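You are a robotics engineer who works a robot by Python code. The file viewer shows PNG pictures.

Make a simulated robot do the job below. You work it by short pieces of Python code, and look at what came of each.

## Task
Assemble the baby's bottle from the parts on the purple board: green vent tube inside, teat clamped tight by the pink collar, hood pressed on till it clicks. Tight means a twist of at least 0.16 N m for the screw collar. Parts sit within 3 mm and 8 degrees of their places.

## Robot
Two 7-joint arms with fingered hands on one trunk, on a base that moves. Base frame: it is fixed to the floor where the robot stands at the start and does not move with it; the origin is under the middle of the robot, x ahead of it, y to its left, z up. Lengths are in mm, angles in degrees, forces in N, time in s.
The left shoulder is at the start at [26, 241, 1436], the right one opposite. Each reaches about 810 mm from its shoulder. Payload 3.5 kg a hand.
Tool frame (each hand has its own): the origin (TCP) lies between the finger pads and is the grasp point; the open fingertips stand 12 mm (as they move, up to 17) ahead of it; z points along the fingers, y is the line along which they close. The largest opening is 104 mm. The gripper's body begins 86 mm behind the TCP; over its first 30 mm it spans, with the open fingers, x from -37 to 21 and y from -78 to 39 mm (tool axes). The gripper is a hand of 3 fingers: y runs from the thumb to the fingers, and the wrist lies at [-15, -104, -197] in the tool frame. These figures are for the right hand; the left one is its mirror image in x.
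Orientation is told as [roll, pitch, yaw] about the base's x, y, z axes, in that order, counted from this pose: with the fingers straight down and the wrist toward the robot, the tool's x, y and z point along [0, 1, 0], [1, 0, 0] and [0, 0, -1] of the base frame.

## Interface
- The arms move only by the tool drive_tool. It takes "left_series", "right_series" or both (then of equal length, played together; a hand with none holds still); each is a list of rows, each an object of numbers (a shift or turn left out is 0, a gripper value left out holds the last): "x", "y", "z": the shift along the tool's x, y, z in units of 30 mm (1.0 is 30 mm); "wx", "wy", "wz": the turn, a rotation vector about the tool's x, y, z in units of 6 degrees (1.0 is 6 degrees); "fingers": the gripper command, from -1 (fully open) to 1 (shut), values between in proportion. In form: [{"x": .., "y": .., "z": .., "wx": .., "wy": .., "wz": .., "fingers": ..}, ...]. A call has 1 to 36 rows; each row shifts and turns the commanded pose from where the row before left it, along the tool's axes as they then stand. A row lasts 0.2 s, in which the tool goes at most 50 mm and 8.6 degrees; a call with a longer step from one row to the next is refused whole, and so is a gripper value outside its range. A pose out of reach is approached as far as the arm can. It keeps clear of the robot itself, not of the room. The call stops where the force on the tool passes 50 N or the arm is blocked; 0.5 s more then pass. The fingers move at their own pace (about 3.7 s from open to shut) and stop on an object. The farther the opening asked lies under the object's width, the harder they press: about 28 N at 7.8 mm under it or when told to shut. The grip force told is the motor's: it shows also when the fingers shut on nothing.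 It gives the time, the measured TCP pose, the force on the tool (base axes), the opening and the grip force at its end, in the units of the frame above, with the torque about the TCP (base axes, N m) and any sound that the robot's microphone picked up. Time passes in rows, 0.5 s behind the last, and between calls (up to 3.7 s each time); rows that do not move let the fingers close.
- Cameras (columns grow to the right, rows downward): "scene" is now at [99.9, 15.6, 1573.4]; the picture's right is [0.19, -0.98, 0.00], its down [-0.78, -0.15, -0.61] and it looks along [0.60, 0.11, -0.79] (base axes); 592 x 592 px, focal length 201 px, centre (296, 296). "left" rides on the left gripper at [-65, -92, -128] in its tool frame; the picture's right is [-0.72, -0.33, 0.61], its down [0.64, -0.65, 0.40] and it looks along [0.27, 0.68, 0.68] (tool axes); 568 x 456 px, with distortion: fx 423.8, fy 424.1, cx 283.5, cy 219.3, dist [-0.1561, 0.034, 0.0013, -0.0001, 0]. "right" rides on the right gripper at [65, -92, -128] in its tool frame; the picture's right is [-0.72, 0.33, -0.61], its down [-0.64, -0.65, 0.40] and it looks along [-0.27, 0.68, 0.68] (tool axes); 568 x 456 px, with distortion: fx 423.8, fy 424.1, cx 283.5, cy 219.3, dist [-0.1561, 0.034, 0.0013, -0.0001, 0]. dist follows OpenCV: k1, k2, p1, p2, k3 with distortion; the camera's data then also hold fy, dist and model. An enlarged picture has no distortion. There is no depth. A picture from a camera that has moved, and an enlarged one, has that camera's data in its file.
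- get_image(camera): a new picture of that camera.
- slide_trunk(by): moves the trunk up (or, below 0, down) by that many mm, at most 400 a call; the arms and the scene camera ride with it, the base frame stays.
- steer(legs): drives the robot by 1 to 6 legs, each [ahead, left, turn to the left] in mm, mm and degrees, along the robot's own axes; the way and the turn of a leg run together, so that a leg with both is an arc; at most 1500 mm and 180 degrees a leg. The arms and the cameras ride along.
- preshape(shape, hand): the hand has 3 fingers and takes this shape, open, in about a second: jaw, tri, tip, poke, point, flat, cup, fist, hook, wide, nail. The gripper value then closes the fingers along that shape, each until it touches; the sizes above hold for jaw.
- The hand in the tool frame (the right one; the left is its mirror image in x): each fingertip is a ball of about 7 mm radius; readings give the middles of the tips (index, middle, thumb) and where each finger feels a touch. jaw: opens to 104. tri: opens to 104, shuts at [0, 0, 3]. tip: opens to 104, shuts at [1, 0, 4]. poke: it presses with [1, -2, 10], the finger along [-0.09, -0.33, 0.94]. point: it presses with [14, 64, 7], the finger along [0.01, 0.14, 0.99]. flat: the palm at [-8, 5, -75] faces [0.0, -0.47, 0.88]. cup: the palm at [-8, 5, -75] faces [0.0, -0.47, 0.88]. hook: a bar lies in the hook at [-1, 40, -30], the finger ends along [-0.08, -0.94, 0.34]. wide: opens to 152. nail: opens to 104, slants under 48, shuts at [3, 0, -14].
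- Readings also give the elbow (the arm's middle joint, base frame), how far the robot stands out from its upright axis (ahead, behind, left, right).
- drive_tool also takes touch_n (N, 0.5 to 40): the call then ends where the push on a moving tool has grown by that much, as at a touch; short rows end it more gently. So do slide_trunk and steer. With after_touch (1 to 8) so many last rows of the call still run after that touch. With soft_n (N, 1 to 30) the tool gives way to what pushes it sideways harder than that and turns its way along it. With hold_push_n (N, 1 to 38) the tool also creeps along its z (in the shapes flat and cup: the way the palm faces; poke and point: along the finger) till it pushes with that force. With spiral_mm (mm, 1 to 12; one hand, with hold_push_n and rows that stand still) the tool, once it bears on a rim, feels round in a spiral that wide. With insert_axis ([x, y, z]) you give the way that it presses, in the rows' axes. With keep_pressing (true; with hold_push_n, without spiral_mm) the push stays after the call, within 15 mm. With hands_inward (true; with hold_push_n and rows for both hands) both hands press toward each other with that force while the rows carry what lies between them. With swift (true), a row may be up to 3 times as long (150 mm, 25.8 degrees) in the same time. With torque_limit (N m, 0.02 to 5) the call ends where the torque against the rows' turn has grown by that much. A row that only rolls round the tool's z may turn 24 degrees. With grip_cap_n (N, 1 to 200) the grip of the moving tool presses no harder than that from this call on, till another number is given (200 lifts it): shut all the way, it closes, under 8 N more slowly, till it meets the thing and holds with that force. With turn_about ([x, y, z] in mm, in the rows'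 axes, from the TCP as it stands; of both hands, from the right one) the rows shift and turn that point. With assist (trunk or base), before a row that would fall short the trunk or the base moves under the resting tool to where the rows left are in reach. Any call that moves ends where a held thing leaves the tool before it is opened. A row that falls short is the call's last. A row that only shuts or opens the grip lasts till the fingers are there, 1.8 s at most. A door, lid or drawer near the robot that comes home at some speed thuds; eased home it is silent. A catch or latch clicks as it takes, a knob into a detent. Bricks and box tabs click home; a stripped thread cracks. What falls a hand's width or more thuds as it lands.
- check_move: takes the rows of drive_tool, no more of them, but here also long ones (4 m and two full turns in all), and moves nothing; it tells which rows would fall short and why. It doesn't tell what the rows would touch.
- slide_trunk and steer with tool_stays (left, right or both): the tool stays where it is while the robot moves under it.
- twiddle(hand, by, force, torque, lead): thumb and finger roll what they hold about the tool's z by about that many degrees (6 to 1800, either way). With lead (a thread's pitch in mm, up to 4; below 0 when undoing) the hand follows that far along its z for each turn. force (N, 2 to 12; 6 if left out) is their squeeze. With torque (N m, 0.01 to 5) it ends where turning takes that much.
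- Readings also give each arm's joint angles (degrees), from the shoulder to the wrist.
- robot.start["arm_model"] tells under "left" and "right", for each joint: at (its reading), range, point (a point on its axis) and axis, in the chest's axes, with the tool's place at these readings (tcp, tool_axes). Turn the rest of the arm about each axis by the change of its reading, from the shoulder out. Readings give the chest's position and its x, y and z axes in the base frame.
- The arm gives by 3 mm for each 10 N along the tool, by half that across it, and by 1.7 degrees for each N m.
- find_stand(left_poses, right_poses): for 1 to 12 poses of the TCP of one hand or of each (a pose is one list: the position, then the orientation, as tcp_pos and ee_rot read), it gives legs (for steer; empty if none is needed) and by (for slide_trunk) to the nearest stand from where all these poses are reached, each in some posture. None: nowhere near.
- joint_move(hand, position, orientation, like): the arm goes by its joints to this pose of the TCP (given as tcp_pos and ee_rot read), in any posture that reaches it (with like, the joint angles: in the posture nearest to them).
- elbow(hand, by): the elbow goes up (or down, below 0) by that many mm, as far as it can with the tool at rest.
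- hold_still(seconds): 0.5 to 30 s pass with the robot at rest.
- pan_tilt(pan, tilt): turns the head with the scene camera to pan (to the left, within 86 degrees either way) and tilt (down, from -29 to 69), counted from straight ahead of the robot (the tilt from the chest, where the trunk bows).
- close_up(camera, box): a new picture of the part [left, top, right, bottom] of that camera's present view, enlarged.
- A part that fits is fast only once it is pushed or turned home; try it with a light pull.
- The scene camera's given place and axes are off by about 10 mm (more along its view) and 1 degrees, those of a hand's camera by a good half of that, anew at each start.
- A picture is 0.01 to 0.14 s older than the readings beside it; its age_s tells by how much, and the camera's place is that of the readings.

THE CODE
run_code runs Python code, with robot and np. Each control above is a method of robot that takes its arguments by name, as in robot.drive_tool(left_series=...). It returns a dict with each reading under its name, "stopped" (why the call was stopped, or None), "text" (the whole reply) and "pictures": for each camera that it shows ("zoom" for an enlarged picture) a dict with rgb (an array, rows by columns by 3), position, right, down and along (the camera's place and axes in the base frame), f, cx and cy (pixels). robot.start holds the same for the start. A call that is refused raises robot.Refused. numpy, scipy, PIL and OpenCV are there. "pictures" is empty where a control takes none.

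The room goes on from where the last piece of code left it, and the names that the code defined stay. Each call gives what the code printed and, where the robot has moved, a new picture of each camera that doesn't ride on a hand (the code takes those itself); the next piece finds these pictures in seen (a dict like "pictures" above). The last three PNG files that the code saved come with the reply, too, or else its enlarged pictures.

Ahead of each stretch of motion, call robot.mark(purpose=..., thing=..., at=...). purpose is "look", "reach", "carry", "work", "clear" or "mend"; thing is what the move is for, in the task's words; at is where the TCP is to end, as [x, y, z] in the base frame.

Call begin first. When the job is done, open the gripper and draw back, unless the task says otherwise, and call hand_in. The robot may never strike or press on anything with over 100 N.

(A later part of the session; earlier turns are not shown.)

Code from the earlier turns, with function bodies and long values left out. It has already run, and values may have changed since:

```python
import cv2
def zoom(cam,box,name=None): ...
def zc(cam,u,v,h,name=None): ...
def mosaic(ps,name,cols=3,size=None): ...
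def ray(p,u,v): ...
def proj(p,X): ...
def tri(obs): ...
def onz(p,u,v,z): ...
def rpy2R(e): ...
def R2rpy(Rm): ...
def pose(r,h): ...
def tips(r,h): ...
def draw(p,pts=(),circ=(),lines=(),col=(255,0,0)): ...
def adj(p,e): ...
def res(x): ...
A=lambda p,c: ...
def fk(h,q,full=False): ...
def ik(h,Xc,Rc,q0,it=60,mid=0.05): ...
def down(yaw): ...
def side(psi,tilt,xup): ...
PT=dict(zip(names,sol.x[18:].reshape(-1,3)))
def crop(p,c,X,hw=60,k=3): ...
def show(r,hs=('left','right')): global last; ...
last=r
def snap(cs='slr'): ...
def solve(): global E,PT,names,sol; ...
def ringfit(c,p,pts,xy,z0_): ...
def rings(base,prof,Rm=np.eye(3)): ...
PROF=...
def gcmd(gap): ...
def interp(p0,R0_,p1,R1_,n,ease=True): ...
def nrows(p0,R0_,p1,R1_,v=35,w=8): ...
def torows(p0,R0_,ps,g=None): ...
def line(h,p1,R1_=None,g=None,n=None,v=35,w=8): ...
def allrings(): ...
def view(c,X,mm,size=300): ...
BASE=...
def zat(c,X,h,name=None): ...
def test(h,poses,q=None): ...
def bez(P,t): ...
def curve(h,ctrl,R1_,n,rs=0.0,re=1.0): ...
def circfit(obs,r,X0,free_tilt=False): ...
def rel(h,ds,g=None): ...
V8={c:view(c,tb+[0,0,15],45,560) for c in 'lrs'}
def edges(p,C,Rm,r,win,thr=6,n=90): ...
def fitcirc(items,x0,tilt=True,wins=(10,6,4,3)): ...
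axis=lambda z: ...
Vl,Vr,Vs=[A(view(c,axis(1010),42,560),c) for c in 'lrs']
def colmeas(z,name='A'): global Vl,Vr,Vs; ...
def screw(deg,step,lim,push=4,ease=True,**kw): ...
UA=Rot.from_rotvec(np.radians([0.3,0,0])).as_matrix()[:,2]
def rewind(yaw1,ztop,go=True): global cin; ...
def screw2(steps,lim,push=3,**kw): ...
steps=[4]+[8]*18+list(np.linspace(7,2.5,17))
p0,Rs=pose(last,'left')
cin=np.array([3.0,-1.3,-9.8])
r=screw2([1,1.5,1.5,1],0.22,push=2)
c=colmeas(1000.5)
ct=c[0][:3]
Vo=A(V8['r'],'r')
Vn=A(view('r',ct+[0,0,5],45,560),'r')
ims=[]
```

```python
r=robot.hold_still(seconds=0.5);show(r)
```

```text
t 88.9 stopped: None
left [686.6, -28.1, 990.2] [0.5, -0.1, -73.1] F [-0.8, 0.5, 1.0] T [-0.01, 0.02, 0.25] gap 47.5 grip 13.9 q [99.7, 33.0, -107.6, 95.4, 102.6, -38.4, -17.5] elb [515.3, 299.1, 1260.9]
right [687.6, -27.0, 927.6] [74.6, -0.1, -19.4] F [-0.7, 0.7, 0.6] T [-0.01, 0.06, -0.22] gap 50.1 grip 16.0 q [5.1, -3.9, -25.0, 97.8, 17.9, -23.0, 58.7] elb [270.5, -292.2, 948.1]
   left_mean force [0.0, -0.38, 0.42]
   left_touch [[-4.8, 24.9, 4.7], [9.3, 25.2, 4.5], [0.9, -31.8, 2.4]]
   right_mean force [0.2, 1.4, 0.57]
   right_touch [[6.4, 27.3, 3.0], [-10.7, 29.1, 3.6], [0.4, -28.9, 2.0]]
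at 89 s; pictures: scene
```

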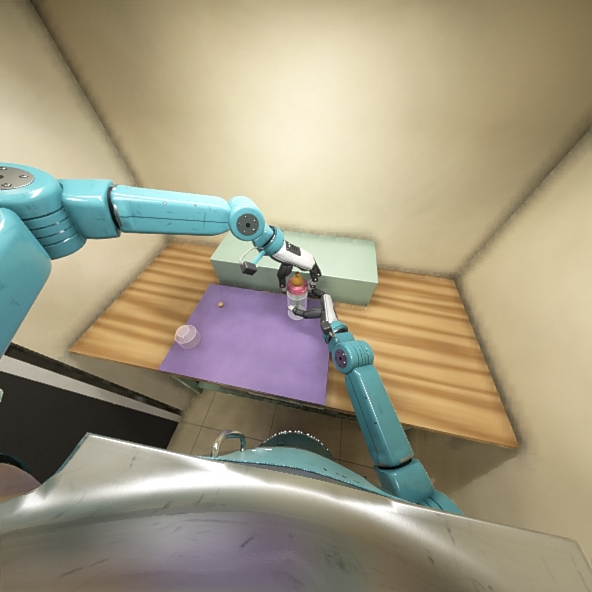

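```python
p0,Rs=pose(last,'left')
robot.mark(purpose='clear',thing='pink collar',at=[float(x) for x in p0+[0,0,70]])
r=robot.drive_tool(left_series=[{'fingers':gcmd(80)}]);show(r)
p0,Rs=pose(last,'left')
RH=down(-50);GH=BASE['hood']+[0,0,29]-RH@[2.6,-1.2,0]
ps=curve('left',[p0+[0,0,90],p0+[0,0,125],p0+[-20,140,110],GH+[30,-20,150],GH+[0,0,100],GH+[0,0,50]],RH,16,0.15,1)
rows=torows(p0,Rs,ps)
print(robot.check_move(left_series=torows(p0,Rs,ps+[(GH,RH)]))['text'])
test('left',[(str(i),p,Rm) for i,(p,Rm) in enumerate(ps+[(GH,RH)])])
```

```text
t 90.4 stopped: None
left [686.6, -28.1, 990.1] [0.5, 0.1, -73.5] F [0.4, -0.4, -1.0] T [0.01, -0.01, -0.04] gap 83.7 grip 0.0 q [99.5, 33.0, -107.5, 95.2, 102.9, -38.6, -18.2] elb [519.4, 297.7, 1260.8]
right [687.6, -27.2, 927.7] [74.6, -0.2, -19.1] F [-0.7, -0.4, 0.9] T [0.03, 0.03, 0.02] gap 50.0 grip 15.9 q [5.4, -3.3, -25.3, 97.8, 18.5, -23.0, 58.8] elb [273.7, -295.5, 947.4]
   left_mean force [-0.18, -0.26, 0.21]
   right_mean force [-0.3, 0.05, 0.86]
   right_touch [[5.9, 27.4, 3.2], [-10.7, 29.9, 4.8], [-0.5, -27.5, 1.8]]
   left joints allow a turn about the tool's z of [110.0, -10.0]
every row is in reach
left fingertips at the last pose, as now bent (base frame): [[571.0, 218.0, 886.0], [584.0, 229.0, 887.0], [514.0, 295.0, 888.0]]
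0      [  97.   34. -102.   95.  101.  -43.  -18.] 0.0 0.0 tcp [ 687.  -28. 1003.] elbow [ 513.  301. 1253.] wrist [ 670.   76. 1200.] cam [ 597.   41. 1130.]
1      [ 97.  35. -96.  96. 100. -48. -16.] 0.0 0.0 tcp [ 686.  -27. 1028.] elbow [ 511.  306. 1253.] wrist [ 670.   77. 1225.] cam [ 597.   42. 1155.]
2      [ 96.  37. -91.  97. 100. -54. -16.] 0.0 0.0 tcp [ 685.  -18. 1057.] elbow [ 506.  314. 1254.] wrist [ 668.   85. 1255.] cam [ 595.   51. 1185.]
3      [ 96.  41. -86. 101.  99. -58. -14.] 0.0 0.0 tcp [ 679.    4. 1077.] elbow [ 494.  332. 1253.] wrist [ 658.  107. 1275.] cam [ 587.   70. 1205.]
4      [ 93.  47. -81. 105.  98. -61. -13.] 0.0 0.0 tcp [ 669.   33. 1084.] elbow [ 476.  355. 1245.] wrist [ 646.  135. 1281.] cam [ 576.   96. 1211.]
5      [ 90.  52. -77. 108.  97. -63. -13.] 0.0 0.0 tcp [ 659.   62. 1083.] elbow [ 455.  376. 1235.] wrist [ 632.  164. 1280.] cam [ 563.  122. 1211.]
6      [ 85.  58. -72. 112.  96. -64. -13.] 0.0 0.0 tcp [ 647.   91. 1078.] elbow [ 432.  396. 1226.] wrist [ 617.  192. 1276.] cam [ 549.  148. 1206.]
7      [ 81.  63. -68. 115.  96. -64. -14.] 0.0 0.0 tcp [ 635.  119. 1071.] elbow [ 406.  413. 1219.] wrist [ 601.  218. 1268.] cam [ 535.  172. 1199.]
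8      [ 75.  69. -64. 118.  96. -64. -16.] 0.0 0.0 tcp [ 621.  145. 1062.] elbow [ 378.  428. 1215.] wrist [ 585.  244. 1259.] cam [ 520.  196. 1189.]
9      [ 69.  74. -61. 120.  97. -61. -18.] 0.0 0.0 tcp [ 608.  171. 1050.] elbow [ 349.  440. 1216.] wrist [ 568.  269. 1248.] cam [ 505.  218. 1178.]
10     [ 63.  80. -58. 122.  98. -58. -21.] 0.0 0.0 tcp [ 593.  195. 1037.] elbow [ 320.  450. 1222.] wrist [ 551.  292. 1234.] cam [ 489.  239. 1165.]
11     [ 56.  86. -56. 123. 100. -53. -25.] 0.0 0.0 tcp [ 579.  218. 1021.] elbow [ 293.  456. 1234.] wrist [ 533.  313. 1218.] cam [ 473.  258. 1149.]
12     [ 50.  91. -56. 124. 101. -46. -29.] 0.0 0.0 tcp [ 565.  238. 1001.] elbow [ 272.  459. 1249.] wrist [ 516.  331. 1199.] cam [ 458.  274. 1129.]
13     [ 44.  95. -57. 124. 102. -39. -32.] 0.0 0.0 tcp [552. 253. 977.] elbow [ 260.  460. 1261.] wrist [ 500.  344. 1175.] cam [ 444.  286. 1105.]
14     [ 39.  95. -58. 123. 101. -34. -33.] 0.0 0.0 tcp [546. 259. 954.] elbow [ 259.  460. 1262.] wrist [ 491.  349. 1151.] cam [ 437.  289. 1082.]
15     [ 36.  95. -57. 123.  99. -32. -32.] 0.0 0.0 tcp [545. 259. 942.] elbow [ 262.  460. 1258.] wrist [ 489.  349. 1139.] cam [ 436.  288. 1070.]
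16     [ 30.  89. -58. 118.  94. -27. -33.] 0.0 0.0 tcp [545. 259. 892.] elbow [ 274.  458. 1230.] wrist [ 489.  349. 1089.] cam [ 436.  288. 1020.]
at 90 s; pictures: scene
```

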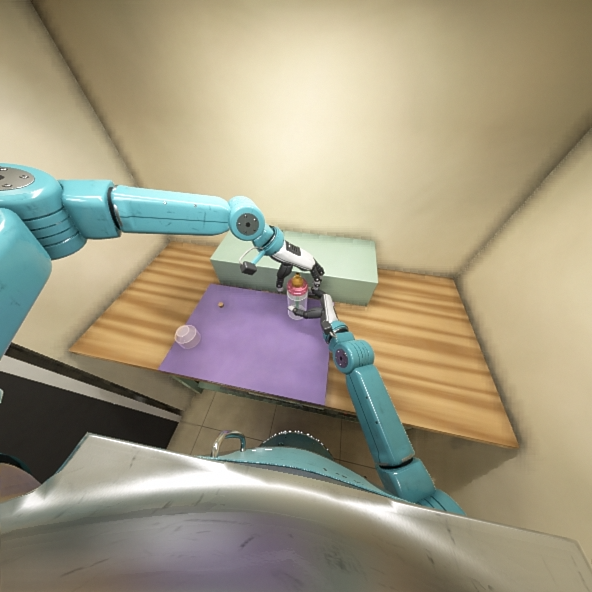

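```python
robot.mark(purpose='reach',thing='hood',at=[float(x) for x in GH])
r=robot.drive_tool(left_series=rows);show(r)
c=colmeas(1000.8)
V12={k:A(view(k,PT['hood']-[0,0,20],50,560),k) for k in 'ls'}
mosaic([draw(V,lines=rings(BASE['hood'],PROF['hood'])) for V in V12.values()],'B',2)
```

```text
t 94.1 stopped: None
left [546.2, 260.1, 942.5] [-0.1, -0.1, -50.2] F [0.2, 1.0, -0.4] T [0.04, -0.02, 0.05] gap 83.0 grip 0.0 q [98.2, 94.7, -115.9, 122.9, 96.3, -37.1, -31.4] elb [256.7, 460.9, 1234.5]
right [687.5, -27.2, 927.5] [74.6, -0.3, -19.1] F [0.5, -0.2, 0.2] T [-0.05, 0.0, -0.01] gap 50.0 grip 15.5 q [5.4, -3.4, -25.3, 97.8, 18.4, -23.0, 58.7] elb [268.9, -293.0, 951.1]
   right_touch [[6.3, 29.1, 2.9], [-11.0, 28.6, 4.5], [-0.2, -28.5, 1.8]]
   left joints allow a turn about the tool's z of [180.0, -150.0]
collar (array([ 686.75,  -26.03, 1001.39,    0.22,    0.21]), 0.69) 197 axis [ 687.3   -26.13 1001.39]
at 94 s; pictures: scene, A.png, B.png
```

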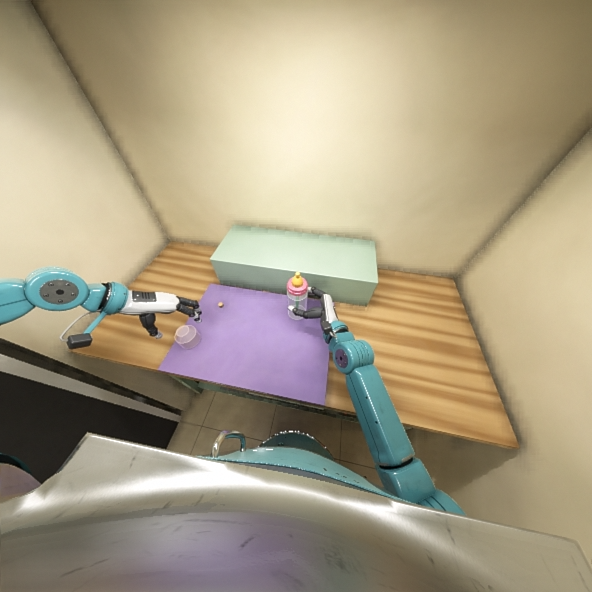

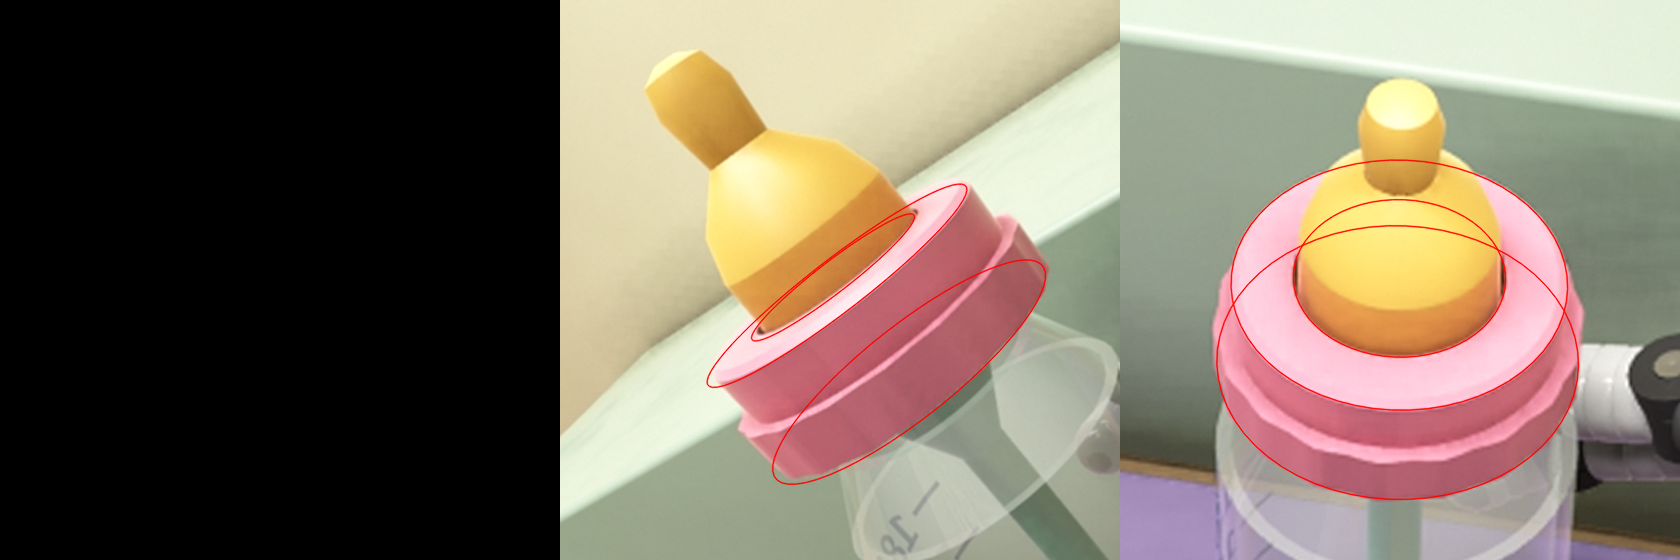

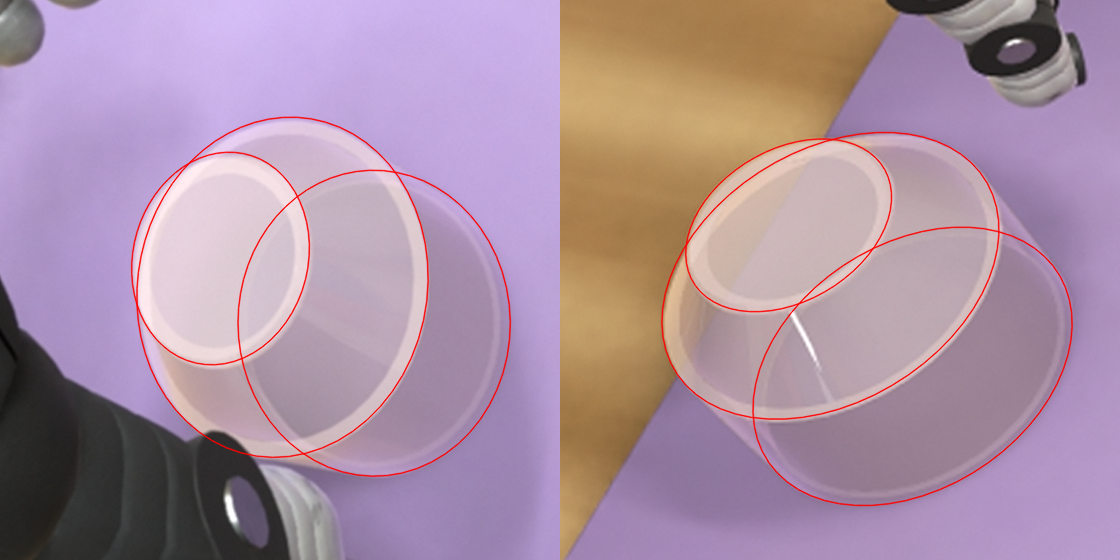

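```python
r=robot.drive_tool(left_series=line('left',GH,RH,gcmd(70),n=5)+[{},{'fingers':1}],grip_cap_n=22);show(r,['left']);print(GH,r['left_fingertips'])
snap('ls')
V12={k:A(view(k,PT['hood']-[0,0,20],50,560),k) for k in 'ls'}
hs=fitcirc([(V12['s'],16.7,52.9),(V12['s'],28.1,35.6),(V12['l'],28.1,35.6),(V12['l'],28.1,0)],BASE['hood'],wins=(12,8,4,3));print(hs[:2])
p0,Rs=pose(last,'left');print(Rs.T@(hs[0][:3]-p0))
mosaic([draw(V,lines=rings(hs[0][:3],PROF['hood'],hs[2])) for V in V12.values()],'B',2)
```

```text
t 97.4 stopped: None
left [543.2, 256.8, 891.8] [0.2, -0.2, -49.8] F [-0.2, 0.4, -0.1] T [0.02, 0.01, 0.03] gap 46.2 grip 22.0 q [91.7, 89.7, -120.5, 119.1, 92.6, -25.8, -31.3] elb [275.4, 459.3, 1233.4]
   left_mean force [0.04, 0.13, -0.15]
   left_touch [[-4.2, 24.2, 3.3], [10.3, 27.5, 3.2], [0.9, -28.1, 3.2]]
   right_mean force [0.09, -0.1, 0.21]
   right_touch [[6.1, 29.0, 2.8], [-11.5, 28.7, 3.3], [1.0, -27.5, 2.3]]
   left joints allow a turn about the tool's z of [190.0, 0.0]
[545.   259.24 891.6 ] [[-5.7, 26.9, 4.0], [11.2, 31.0, 4.5], [-1.2, -32.7, 2.7]]
(array([547.59, 262.15, 861.47,   0.16,   0.52]), 0.72)
[ 6.7  -1.35 30.35]
at 97 s; pictures: scene, B.png
```

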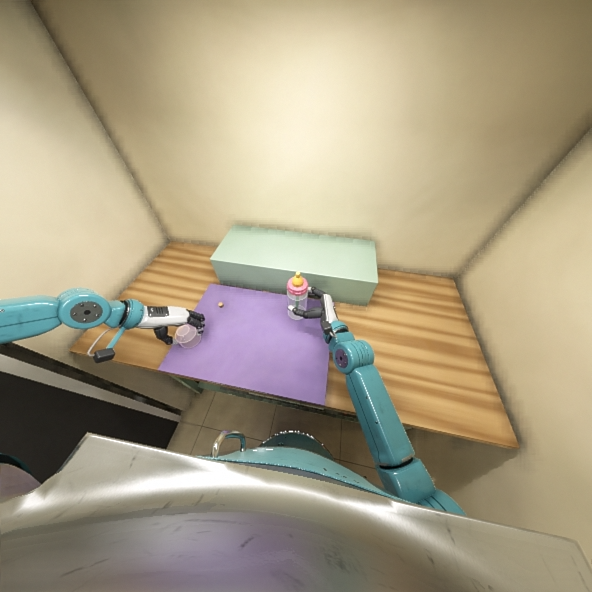

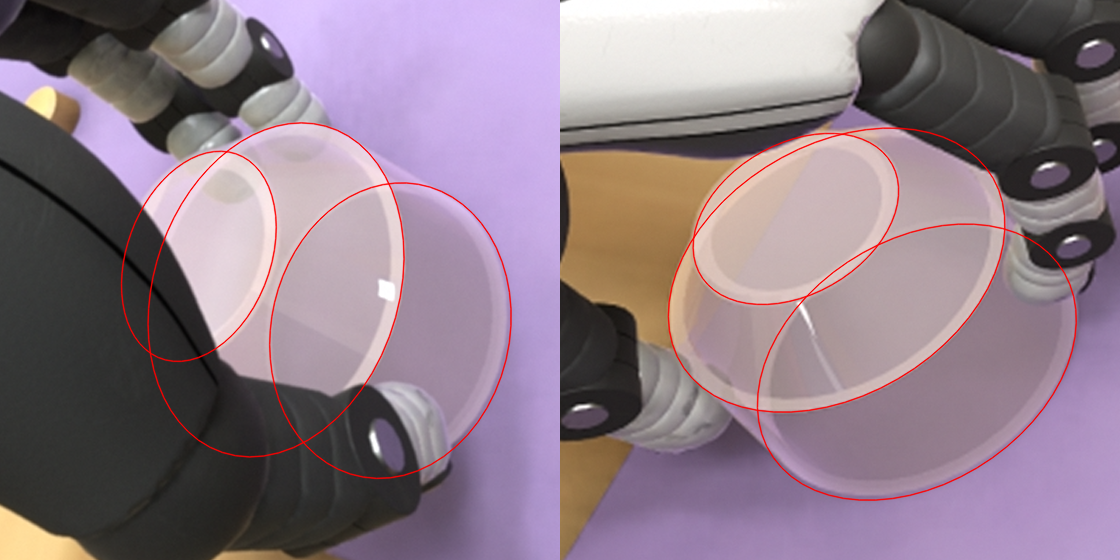

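```python
hin=np.array([6.8,-1.3,29.8]);CT=np.array([687.2,-26.0,1001.0])
RH2=down(-55);PH=CT+[0,0,14]-RH2@hin
ps=curve('left',[p0+[0,0,110],p0+[30,-50,220],PH+[-40,90,75],PH+[0,0,70],PH+[0,0,35]],RH2,16,0.1,1)+[(PH+[0,0,z],RH2) for z in(20,7,0)]
print(np.round([p for p,_ in ps[-9:]]));rows=torows(p0,Rs,ps)
ck=robot.check_move(left_series=rows)['text'];print(ck)
if ck.startswith('every row'):
    robot.mark(purpose='carry',thing='hood',at=[float(x) for x in PH-[0,0,20]])
    r=robot.drive_tool(left_series=rows);show(r);print(PH,r['left_fingertips'])
    def hoodmeas(guess,name='A',wins=(14,10,6,4,3)):
        global Vl,Vr,Vs
        snap();Vl,Vr,Vs=[A(view(k,guess+[0,0,12],48,560),k) for k in 'lrs']
        hs=fitcirc([(Vs,16.7,52.9),(Vs,28.1,35.6),(Vs,28.1,0),(Vr,28.1,0),(Vl,28.1,35.6)],guess,wins=wins);print('hood',hs[:2])
        mosaic([draw(V,lines=rings(hs[0][:3],PROF['hood'],hs[2])+rings(CT,[(25.4,-1)])) for V in(Vl,Vr,Vs)]+[Vl,Vr,Vs],name,3)
        return hs
    p0,Rs=pose(last,'left');hs=hoodmeas(p0+Rs@hin);print(Rs.T@(hs[0][:3]-p0))
```

```text
[[ 632.   79. 1102.]
 [ 645.   50. 1106.]
 [ 658.   22. 1106.]
 [ 671.   -6. 1102.]
 [ 680.  -26. 1091.]
 [ 682.  -31. 1080.]
 [ 682.  -31. 1065.]
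 [ 682.  -31. 1052.]
 [ 682.  -31. 1045.]]
every row is in reach
left fingertips at the last pose, as now bent (base frame): [[695.0, -57.0, 1038.0], [710.0, -50.0, 1038.0], [664.0, -4.0, 1039.0]]
t 101.5 stopped: None
left [682.2, -27.3, 1043.9] [0.0, 0.1, -55.1] F [-0.1, 0.0, 0.0] T [0.0, 0.01, -0.03] gap 44.5 grip 21.6 q [104.5, 36.0, -103.2, 105.3, 83.7, -45.0, 18.9] elb [506.9, 310.6, 1284.1]
right [687.5, -27.1, 927.6] [74.6, -0.3, -19.1] F [-0.7, 0.1, 1.5] T [-0.02, -0.02, 0.0] gap 49.6 grip 15.3 q [5.4, -3.4, -25.3, 97.9, 18.4, -23.1, 58.7] elb [270.1, -289.5, 948.8]
   left_touch [[-4.8, 23.7, 3.6], [10.3, 25.7, 3.9], [0.9, -29.2, 2.5]]
   right_touch [[6.1, 28.7, 3.1], [-10.5, 28.4, 4.2], [0.1, -28.7, 0.6]]
   left joints allow a turn about the tool's z of [150.0, -170.0]
[ 682.38  -30.97 1044.8 ] [[-5.6, 27.1, 3.8], [11.2, 31.0, 4.5], [0.1, -33.6, 2.9]]
hood (array([ 685.33,  -22.65, 1014.56,    0.13,    0.37]), 0.83)
[ 5.23 -1.97 29.34]
at 102 s; pictures: scene, A.png
```

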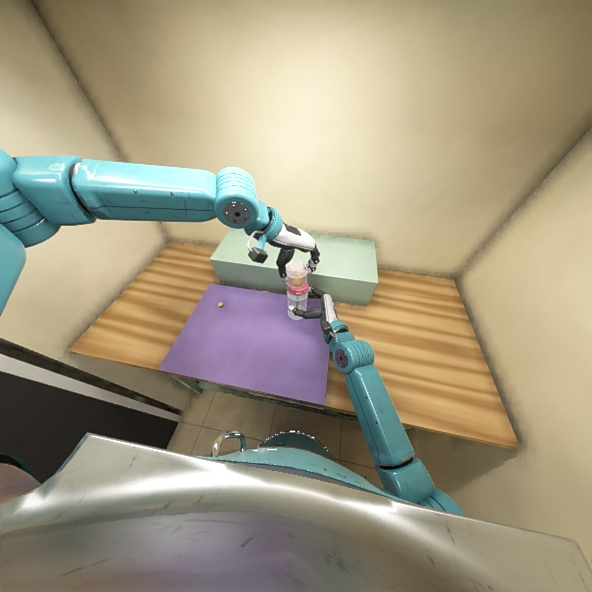

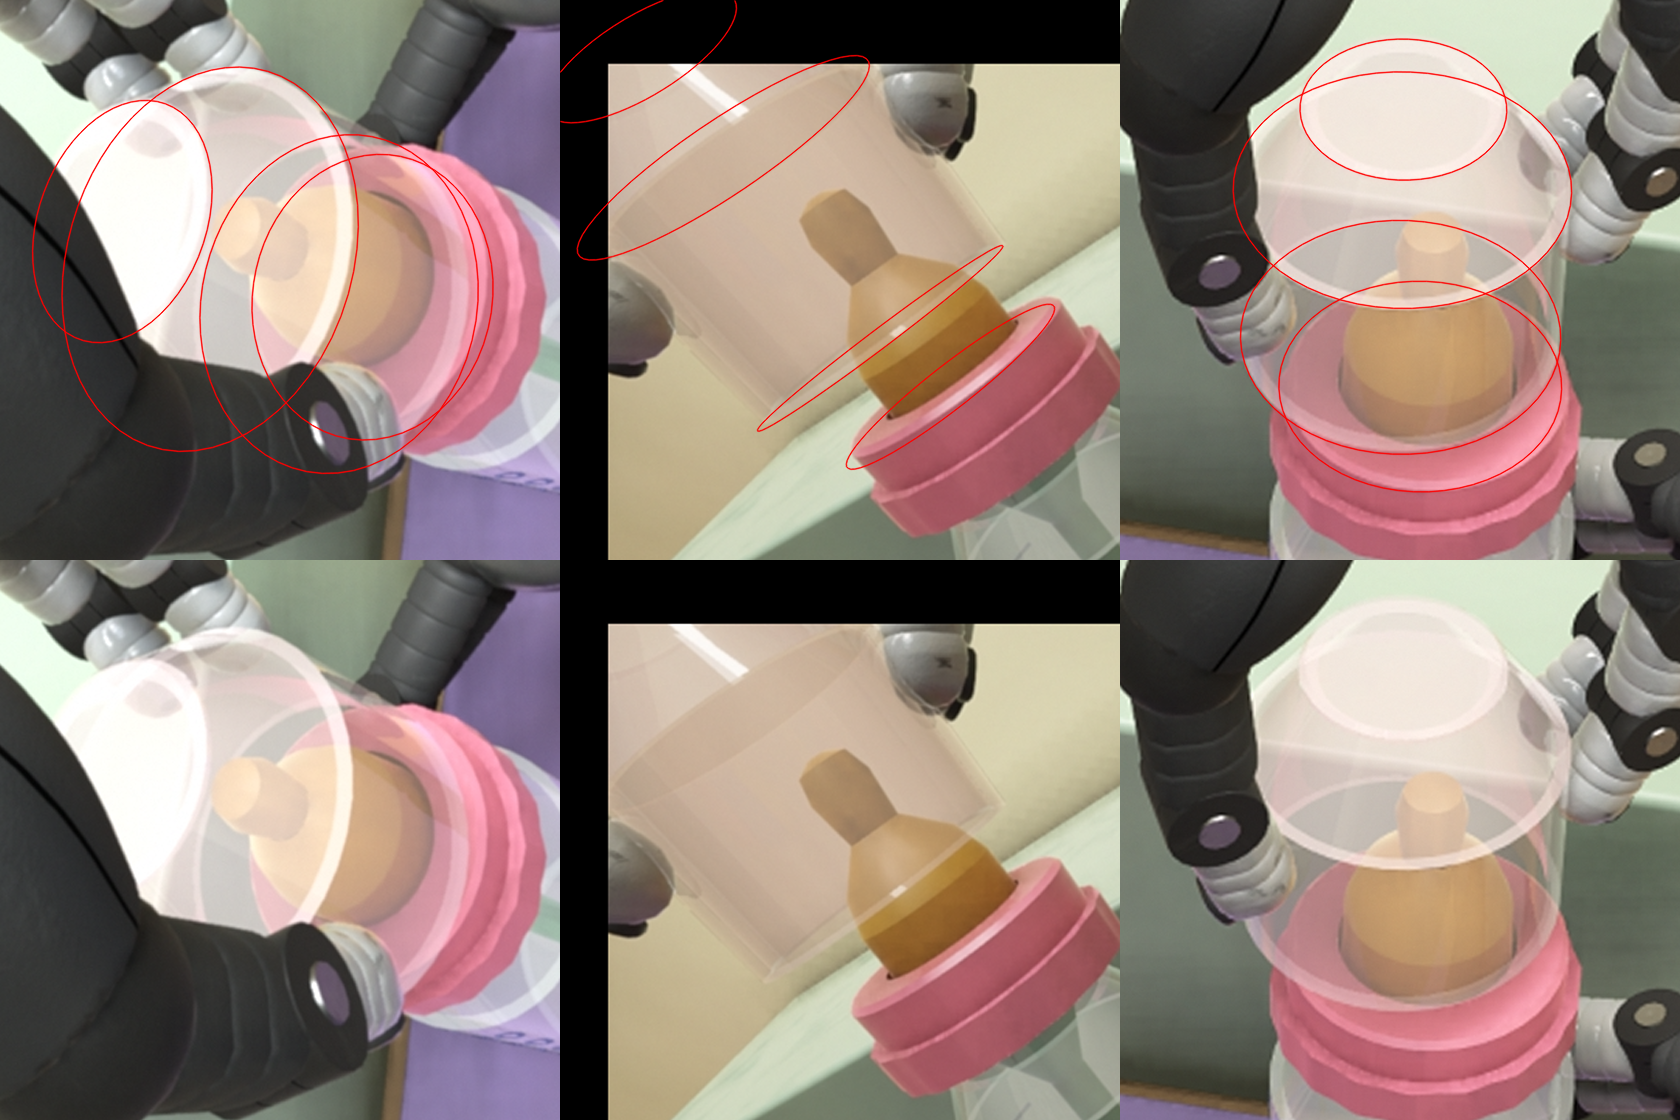

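```python
hb=tri([(Vs,282.5,335),(Vr,324.5,332.5)]);cb=tri([(Vs,307,385),(Vr,394,376.5)]);print(hb,cb)
def both(hg,cg,name='A'):
    h1=fitcirc([(Vs,16.7,52.9),(Vs,28.1,35.6),(Vs,28.1,0),(Vr,28.1,0)],hg,wins=(6,4,3))
    c1=fitcirc([(Vs,27.8,-9.4),(Vs,25.4,-1),(Vr,27.8,-18.9),(Vr,25.4,-1),(Vs,16,0)],cg,wins=(6,4,3))
    print('hood',h1[:2],'collar',c1[:2],'diff',c1[0]-h1[0])
    mosaic([draw(V,lines=rings(h1[0][:3],PROF['hood'],h1[2])+rings(c1[0][:3],[(25.4,-1),(27.8,-18.9)],c1[2])) for V in(Vl,Vr,Vs)],name,3)
    return h1,c1
h1,c1=both(hb[0],cb[0]+[0,0,1])
print('left cam', onz(Vl,237,227,1038.0),fitcirc([(Vl,28.1,35.6),(Vl,16.7,52.9)],hs[0],wins=(6,4,3))[:2])
```

```text
(array([ 685.07,  -23.21, 1014.48]), [0.1, 0.1]) (array([ 686.65,  -27.56, 1000.48]), [0.2, 0.2])
hood (array([ 685.17,  -22.76, 1014.57,    0.09,    0.44]), 0.57) collar (array([ 686.72,  -27.4 , 1002.03,    1.07,    0.2 ]), 0.74) diff [  1.55  -4.64 -12.54   0.98  -0.24]
left cam [ 688.08  -28.19 1038.  ] (array([ 686.41,  -22.45, 1014.29,    0.93,    0.41]), 0.36)
at 102 s; pictures: A.png
```

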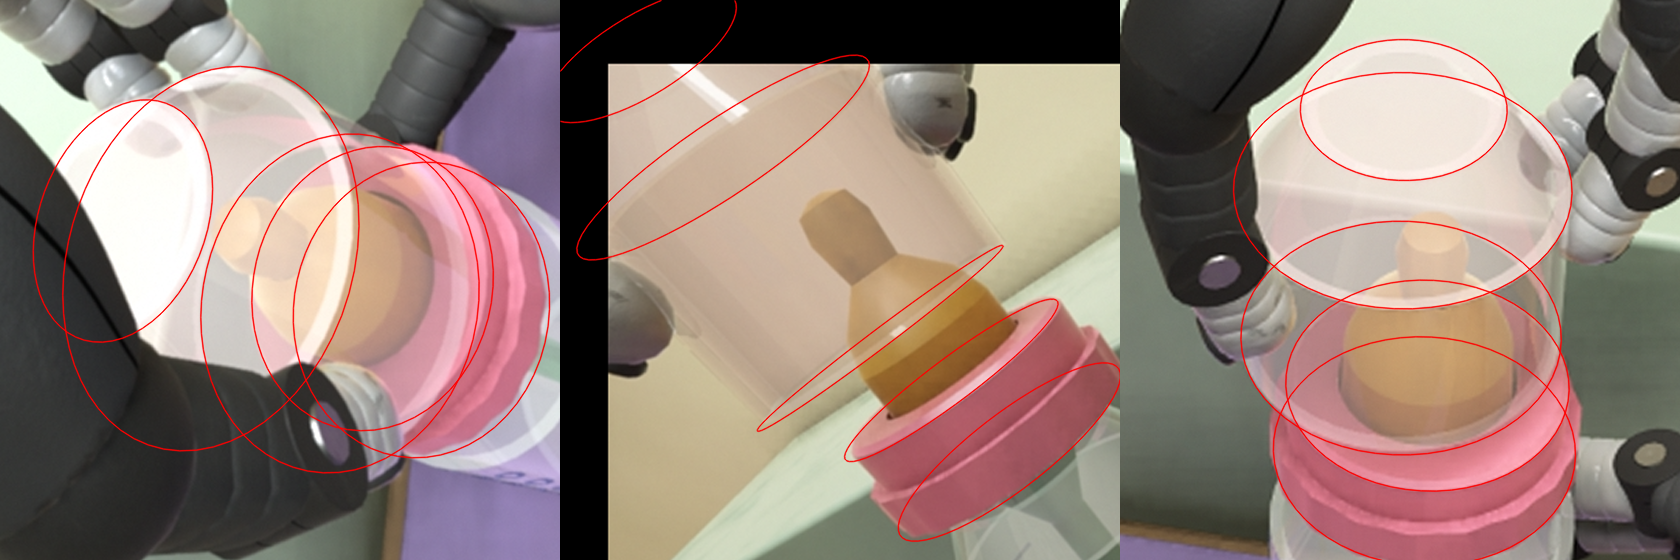

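```python
r=robot.drive_tool(left_series=rel('left',[(.8,-2.3,-3),(1.6,-4.5,-7),(1.6,-4.5,-10)]),touch_n=3);show(r)
snap();Vl,Vr,Vs=[A(view(k,CT+[0,0,16],48,560),k) for k in 'lrs']
h1,c1=both(h1[0][:3]+[1.6,-4.5,-10],c1[0][:3])
mosaic([cv2.resize(V['rgb'],None,fx=1.5,fy=1.5) for V in(Vr,Vs)],'B',2)
```

```text
t 102.6 stopped: None
left [684.1, -34.3, 1033.0] [0.0, 0.0, -55.1] F [0.8, -0.5, -0.3] T [0.01, 0.06, 0.0] gap 44.5 grip 22.1 q [103.2, 34.6, -103.5, 104.3, 82.0, -44.1, 19.8] elb [513.8, 305.0, 1277.7]
right [687.5, -27.1, 927.6] [74.6, -0.3, -19.1] F [-0.7, 0.5, 0.5] T [-0.01, 0.03, -0.01] gap 49.6 grip 16.0 q [5.4, -3.4, -25.3, 97.9, 18.4, -23.1, 58.7] elb [270.1, -289.5, 948.8]
   left_touch [[-4.2, 24.3, 3.9], [10.2, 25.9, 3.9], [0.9, -28.6, 2.7]]
   right_touch [[5.1, 29.4, 3.4], [-11.2, 28.8, 3.8], [-0.7, -27.6, 2.2]]
   left joints allow a turn about the tool's z of [120.0, -190.0]
hood (array([ 687.18,  -27.39, 1004.41,    0.39,    0.25]), 0.85) collar (array([ 686.79,  -27.18, 1002.25,    1.17,   -0.35]), 0.72) diff [-0.39  0.21 -2.16  0.78 -0.6 ]
at 103 s; pictures: scene, A.png, B.png
```

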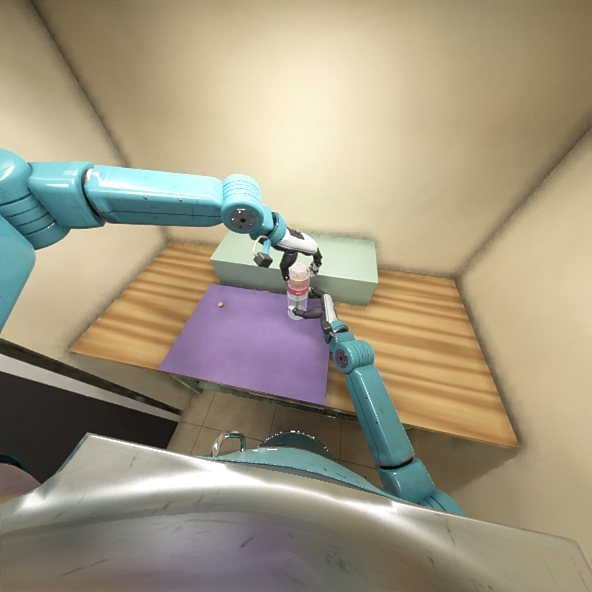

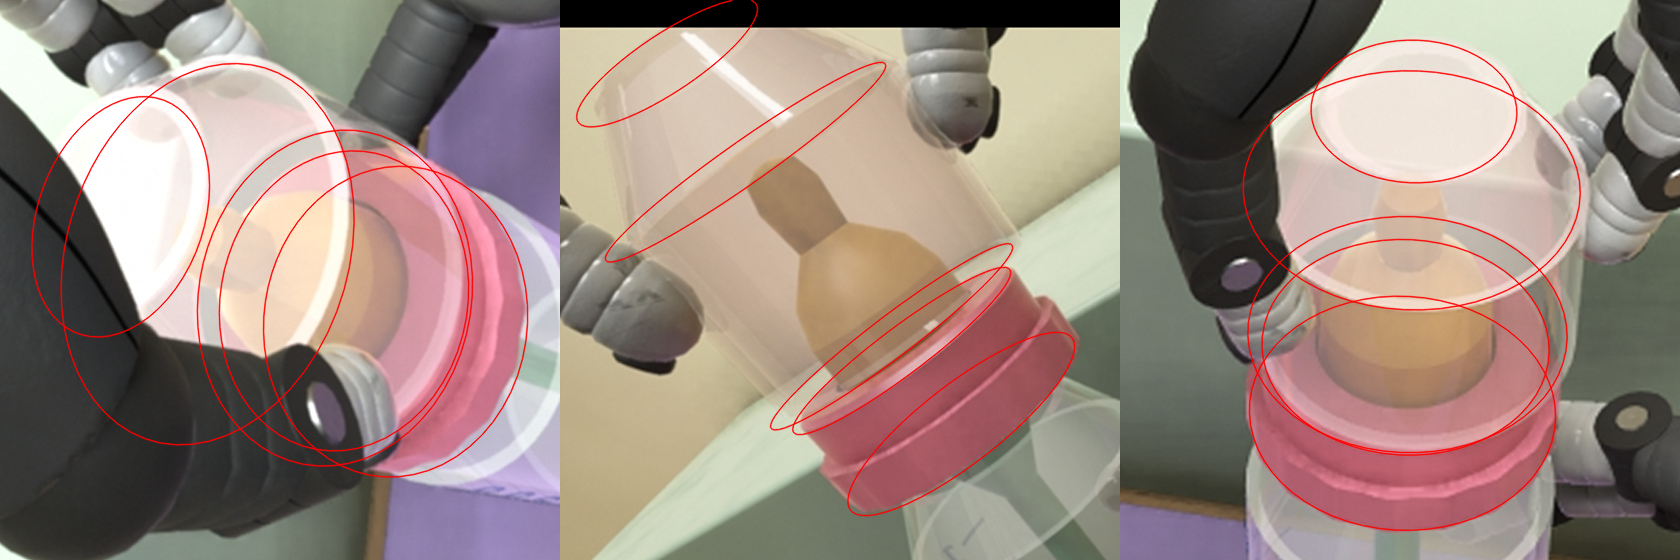

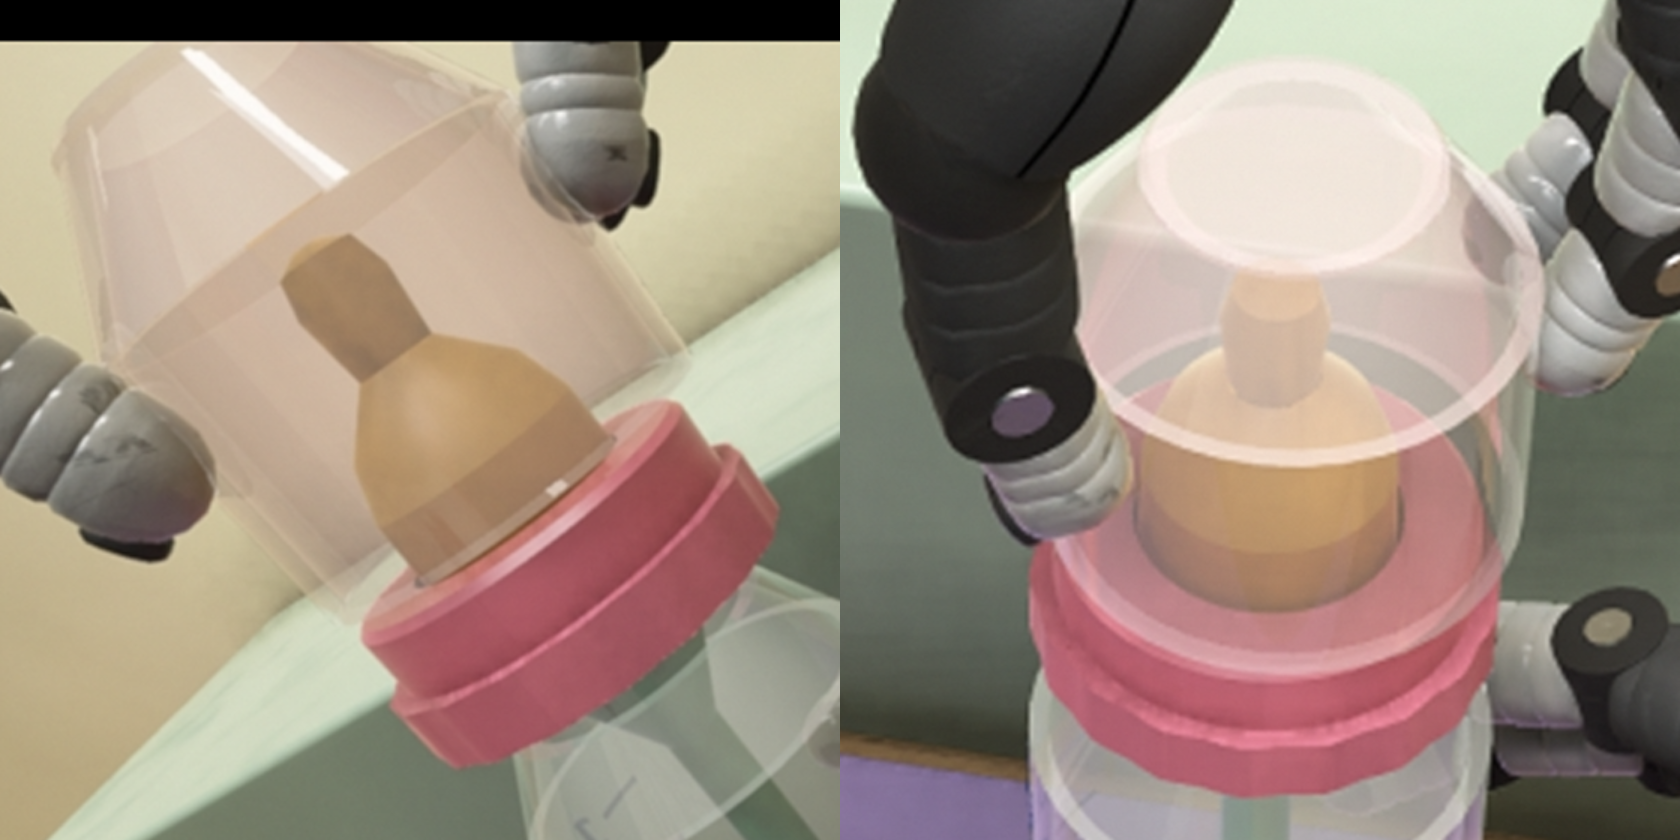

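```python
p0,Rs=pose(last,'left')
robot.mark(purpose='work',thing='hood',at=[float(x) for x in p0-[0,0,13]])
r=robot.drive_tool(left_series=rel('left',[(-.2,.3,-z) for z in np.arange(1.5,21.1,1.5)]),touch_n=20);show(r);print(r['left_fingertips'])
snap();Vl,Vr,Vs=[A(view(k,CT+[0,0,12],48,560),k) for k in 'lrs']
mosaic([cv2.resize(V['rgb'],None,fx=1.5,fy=1.5) for V in(Vr,Vs)],'B',2)
```

```text
t 105.9 stopped: None
left [683.2, -36.4, 1022.6] [0.1, 0.3, -54.9] F [-2.8, 0.7, 18.5] T [0.44, 0.26, 0.05] gap 44.4 grip 21.7 q [101.8, 34.0, -103.8, 103.7, 80.4, -43.7, 20.4] elb [513.4, 300.7, 1272.0]
right [687.2, -27.2, 927.8] [74.6, -0.3, -19.0] F [1.4, 0.3, 0.7] T [-0.02, -0.06, 0.01] gap 49.4 grip 16.2 q [5.5, -3.4, -25.3, 97.8, 18.4, -22.9, 58.7] elb [269.9, -292.0, 947.1]
   left_touch [[-4.2, 22.8, 2.6], [9.9, 25.6, 3.9], [-0.7, -29.5, 3.1]]
   right_touch [[6.6, 29.3, 3.2], [-12.0, 28.9, 3.9], [-0.4, -27.4, 1.3]]
   left joints allow a turn about the tool's z of [120.0, -190.0]
[[-7.0, 25.9, 4.0], [12.3, 29.9, 4.2], [-0.6, -33.8, 2.2]]
at 106 s; pictures: scene, B.png
```

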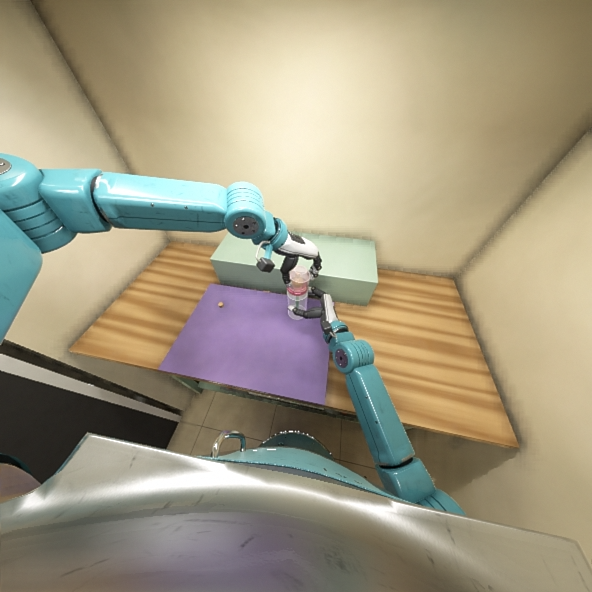

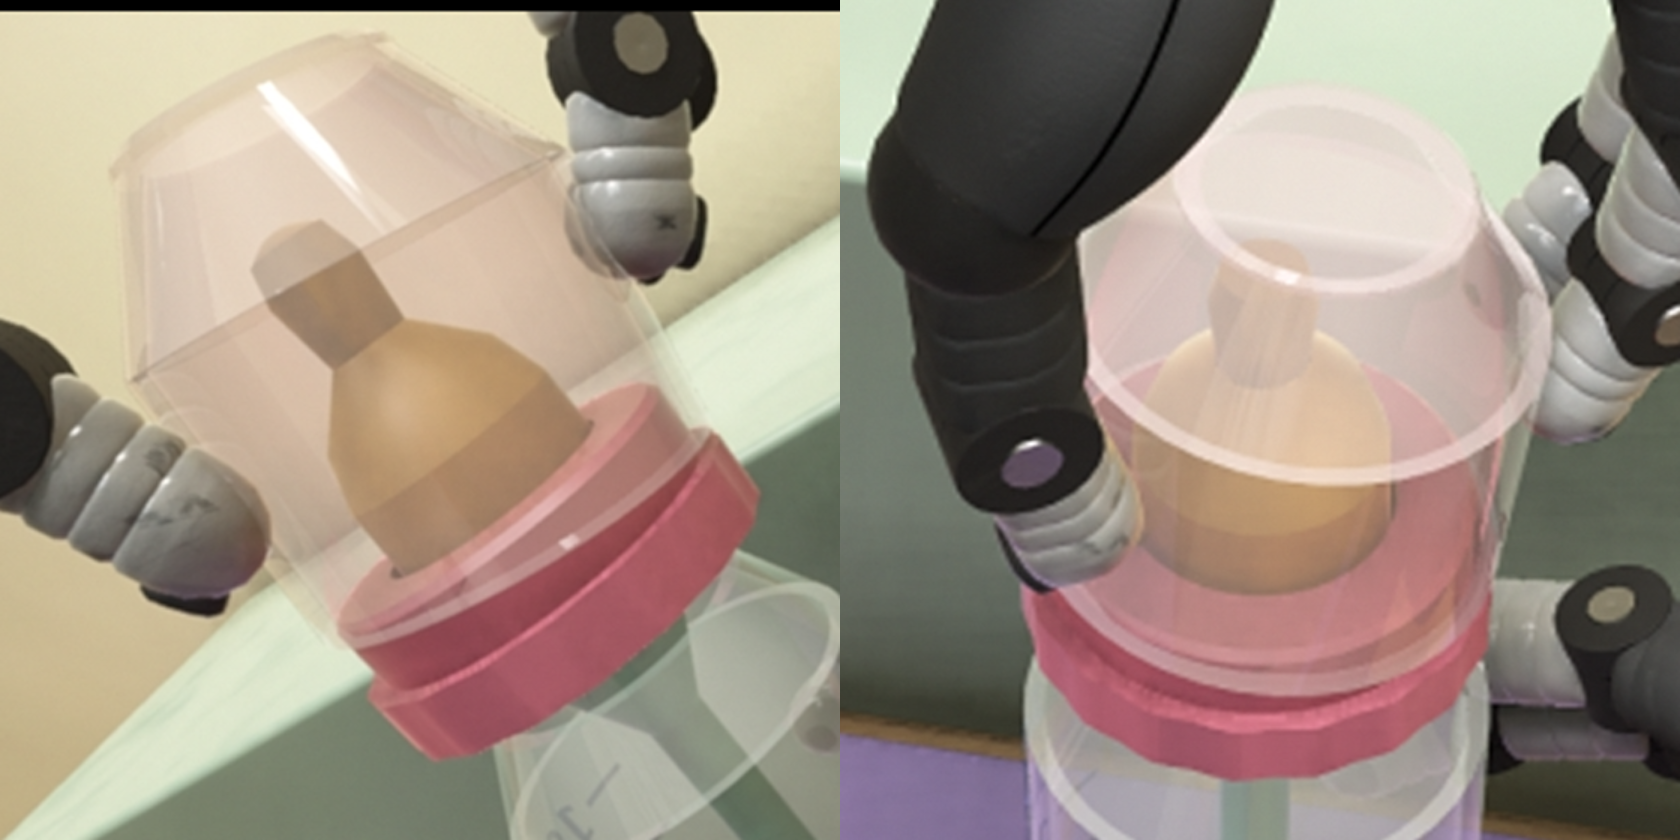

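```python
ht=tri([(Vs,485/1.5,188/1.5),(Vr,248/1.5,104/1.5)]);hm=tri([(Vs,462/1.5,303/1.5),(Vr,345/1.5,267/1.5)]);hb=tri([(Vs,432/1.5,520/1.5),(Vr,521/1.5,534/1.5)]);print(ht,hm,hb)
u=ht[0]-hb[0];u/=np.linalg.norm(u);tl=np.degrees([-u[1],u[0]]);print(tl)
h1,c1=both(np.r_[hb[0],tl],c1[0][:3])
```

```text
(array([ 689.69,  -32.88, 1048.82]), [0.5, 0.5]) (array([ 689.03,  -30.32, 1031.  ]), [0.0, 0.0]) (array([687.56, -27.05, 995.03]), [0.6, 0.6])
[6.17 2.26]
hood (array([688.48, -26.47, 995.05,   6.6 ,   2.47]), 0.95) collar (array([ 686.37,  -26.57, 1001.81,   -1.65,   -0.82]), 0.73) diff [-2.11 -0.1   6.76 -8.26 -3.29]
at 106 s; pictures: A.png
```

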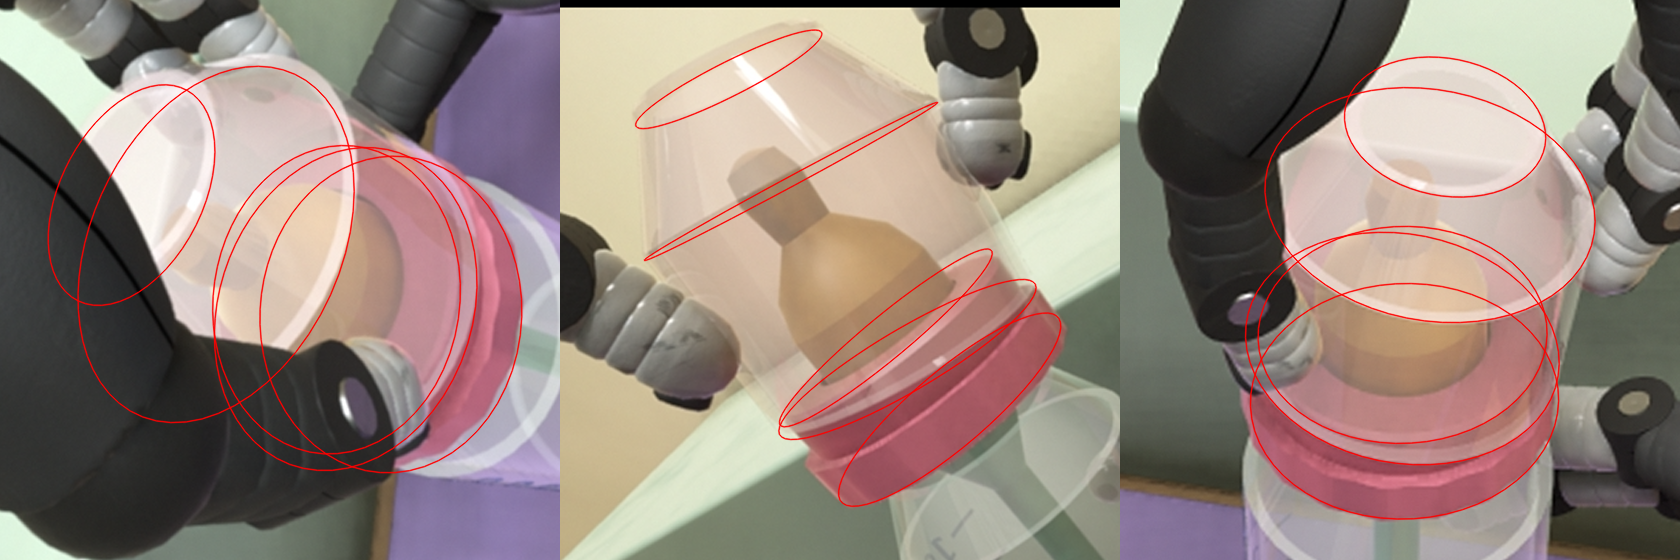

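```python
p0,Rs=pose(last,'left')
robot.mark(purpose='mend',thing='hood',at=[float(x) for x in p0+[0,0,3]])
r=robot.drive_tool(left_series=rel('left',[(0,0,2.5),(0,0,5.5),(0,0,8)]));show(r);print(r['left_fingertips'])
snap();Vl,Vr,Vs=[A(view(k,CT+[0,0,12],48,560),k) for k in 'lrs']
h1,c1=both(h1[0]+[0,0,1,0,0],c1[0][:3])
mosaic([cv2.resize(V['rgb'],None,fx=1.5,fy=1.5) for V in(Vr,Vs)],'B',2)
```

```text
t 107.0 stopped: None
left [683.5, -33.6, 1019.6] [0.1, 0.0, -55.0] F [0.3, 0.3, 0.7] T [-0.01, -0.03, 0.01] gap 43.4 grip 21.7 q [101.4, 34.7, -103.8, 104.4, 79.8, -43.3, 20.5] elb [512.6, 304.8, 1267.8]
right [687.4, -27.1, 927.8] [74.6, -0.3, -19.0] F [0.5, -0.2, 0.3] T [-0.02, -0.06, 0.0] gap 49.5 grip 16.0 q [5.4, -3.4, -25.3, 98.0, 18.3, -23.0, 58.7] elb [270.5, -292.6, 944.1]
   left_touch [[-4.2, 22.9, 2.8], [10.1, 25.0, 3.9], [0.8, -30.0, 3.3]]
   right_touch [[6.9, 28.9, 2.0], [-12.9, 28.9, 3.6], [-0.2, -28.1, 2.3]]
   left joints allow a turn about the tool's z of [120.0, -170.0]
[[-7.0, 25.9, 4.0], [12.3, 29.9, 4.2], [-0.1, -33.9, 2.5]]
hood (array([688.9 , -26.38, 995.47,   6.66,   1.75]), 1.06) collar (array([ 687.1 ,  -26.13, 1001.07,    0.5 ,   -0.62]), 0.68) diff [-1.81  0.24  5.6  -6.16 -2.38]
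at 107 s; pictures: scene, A.png, B.png
```

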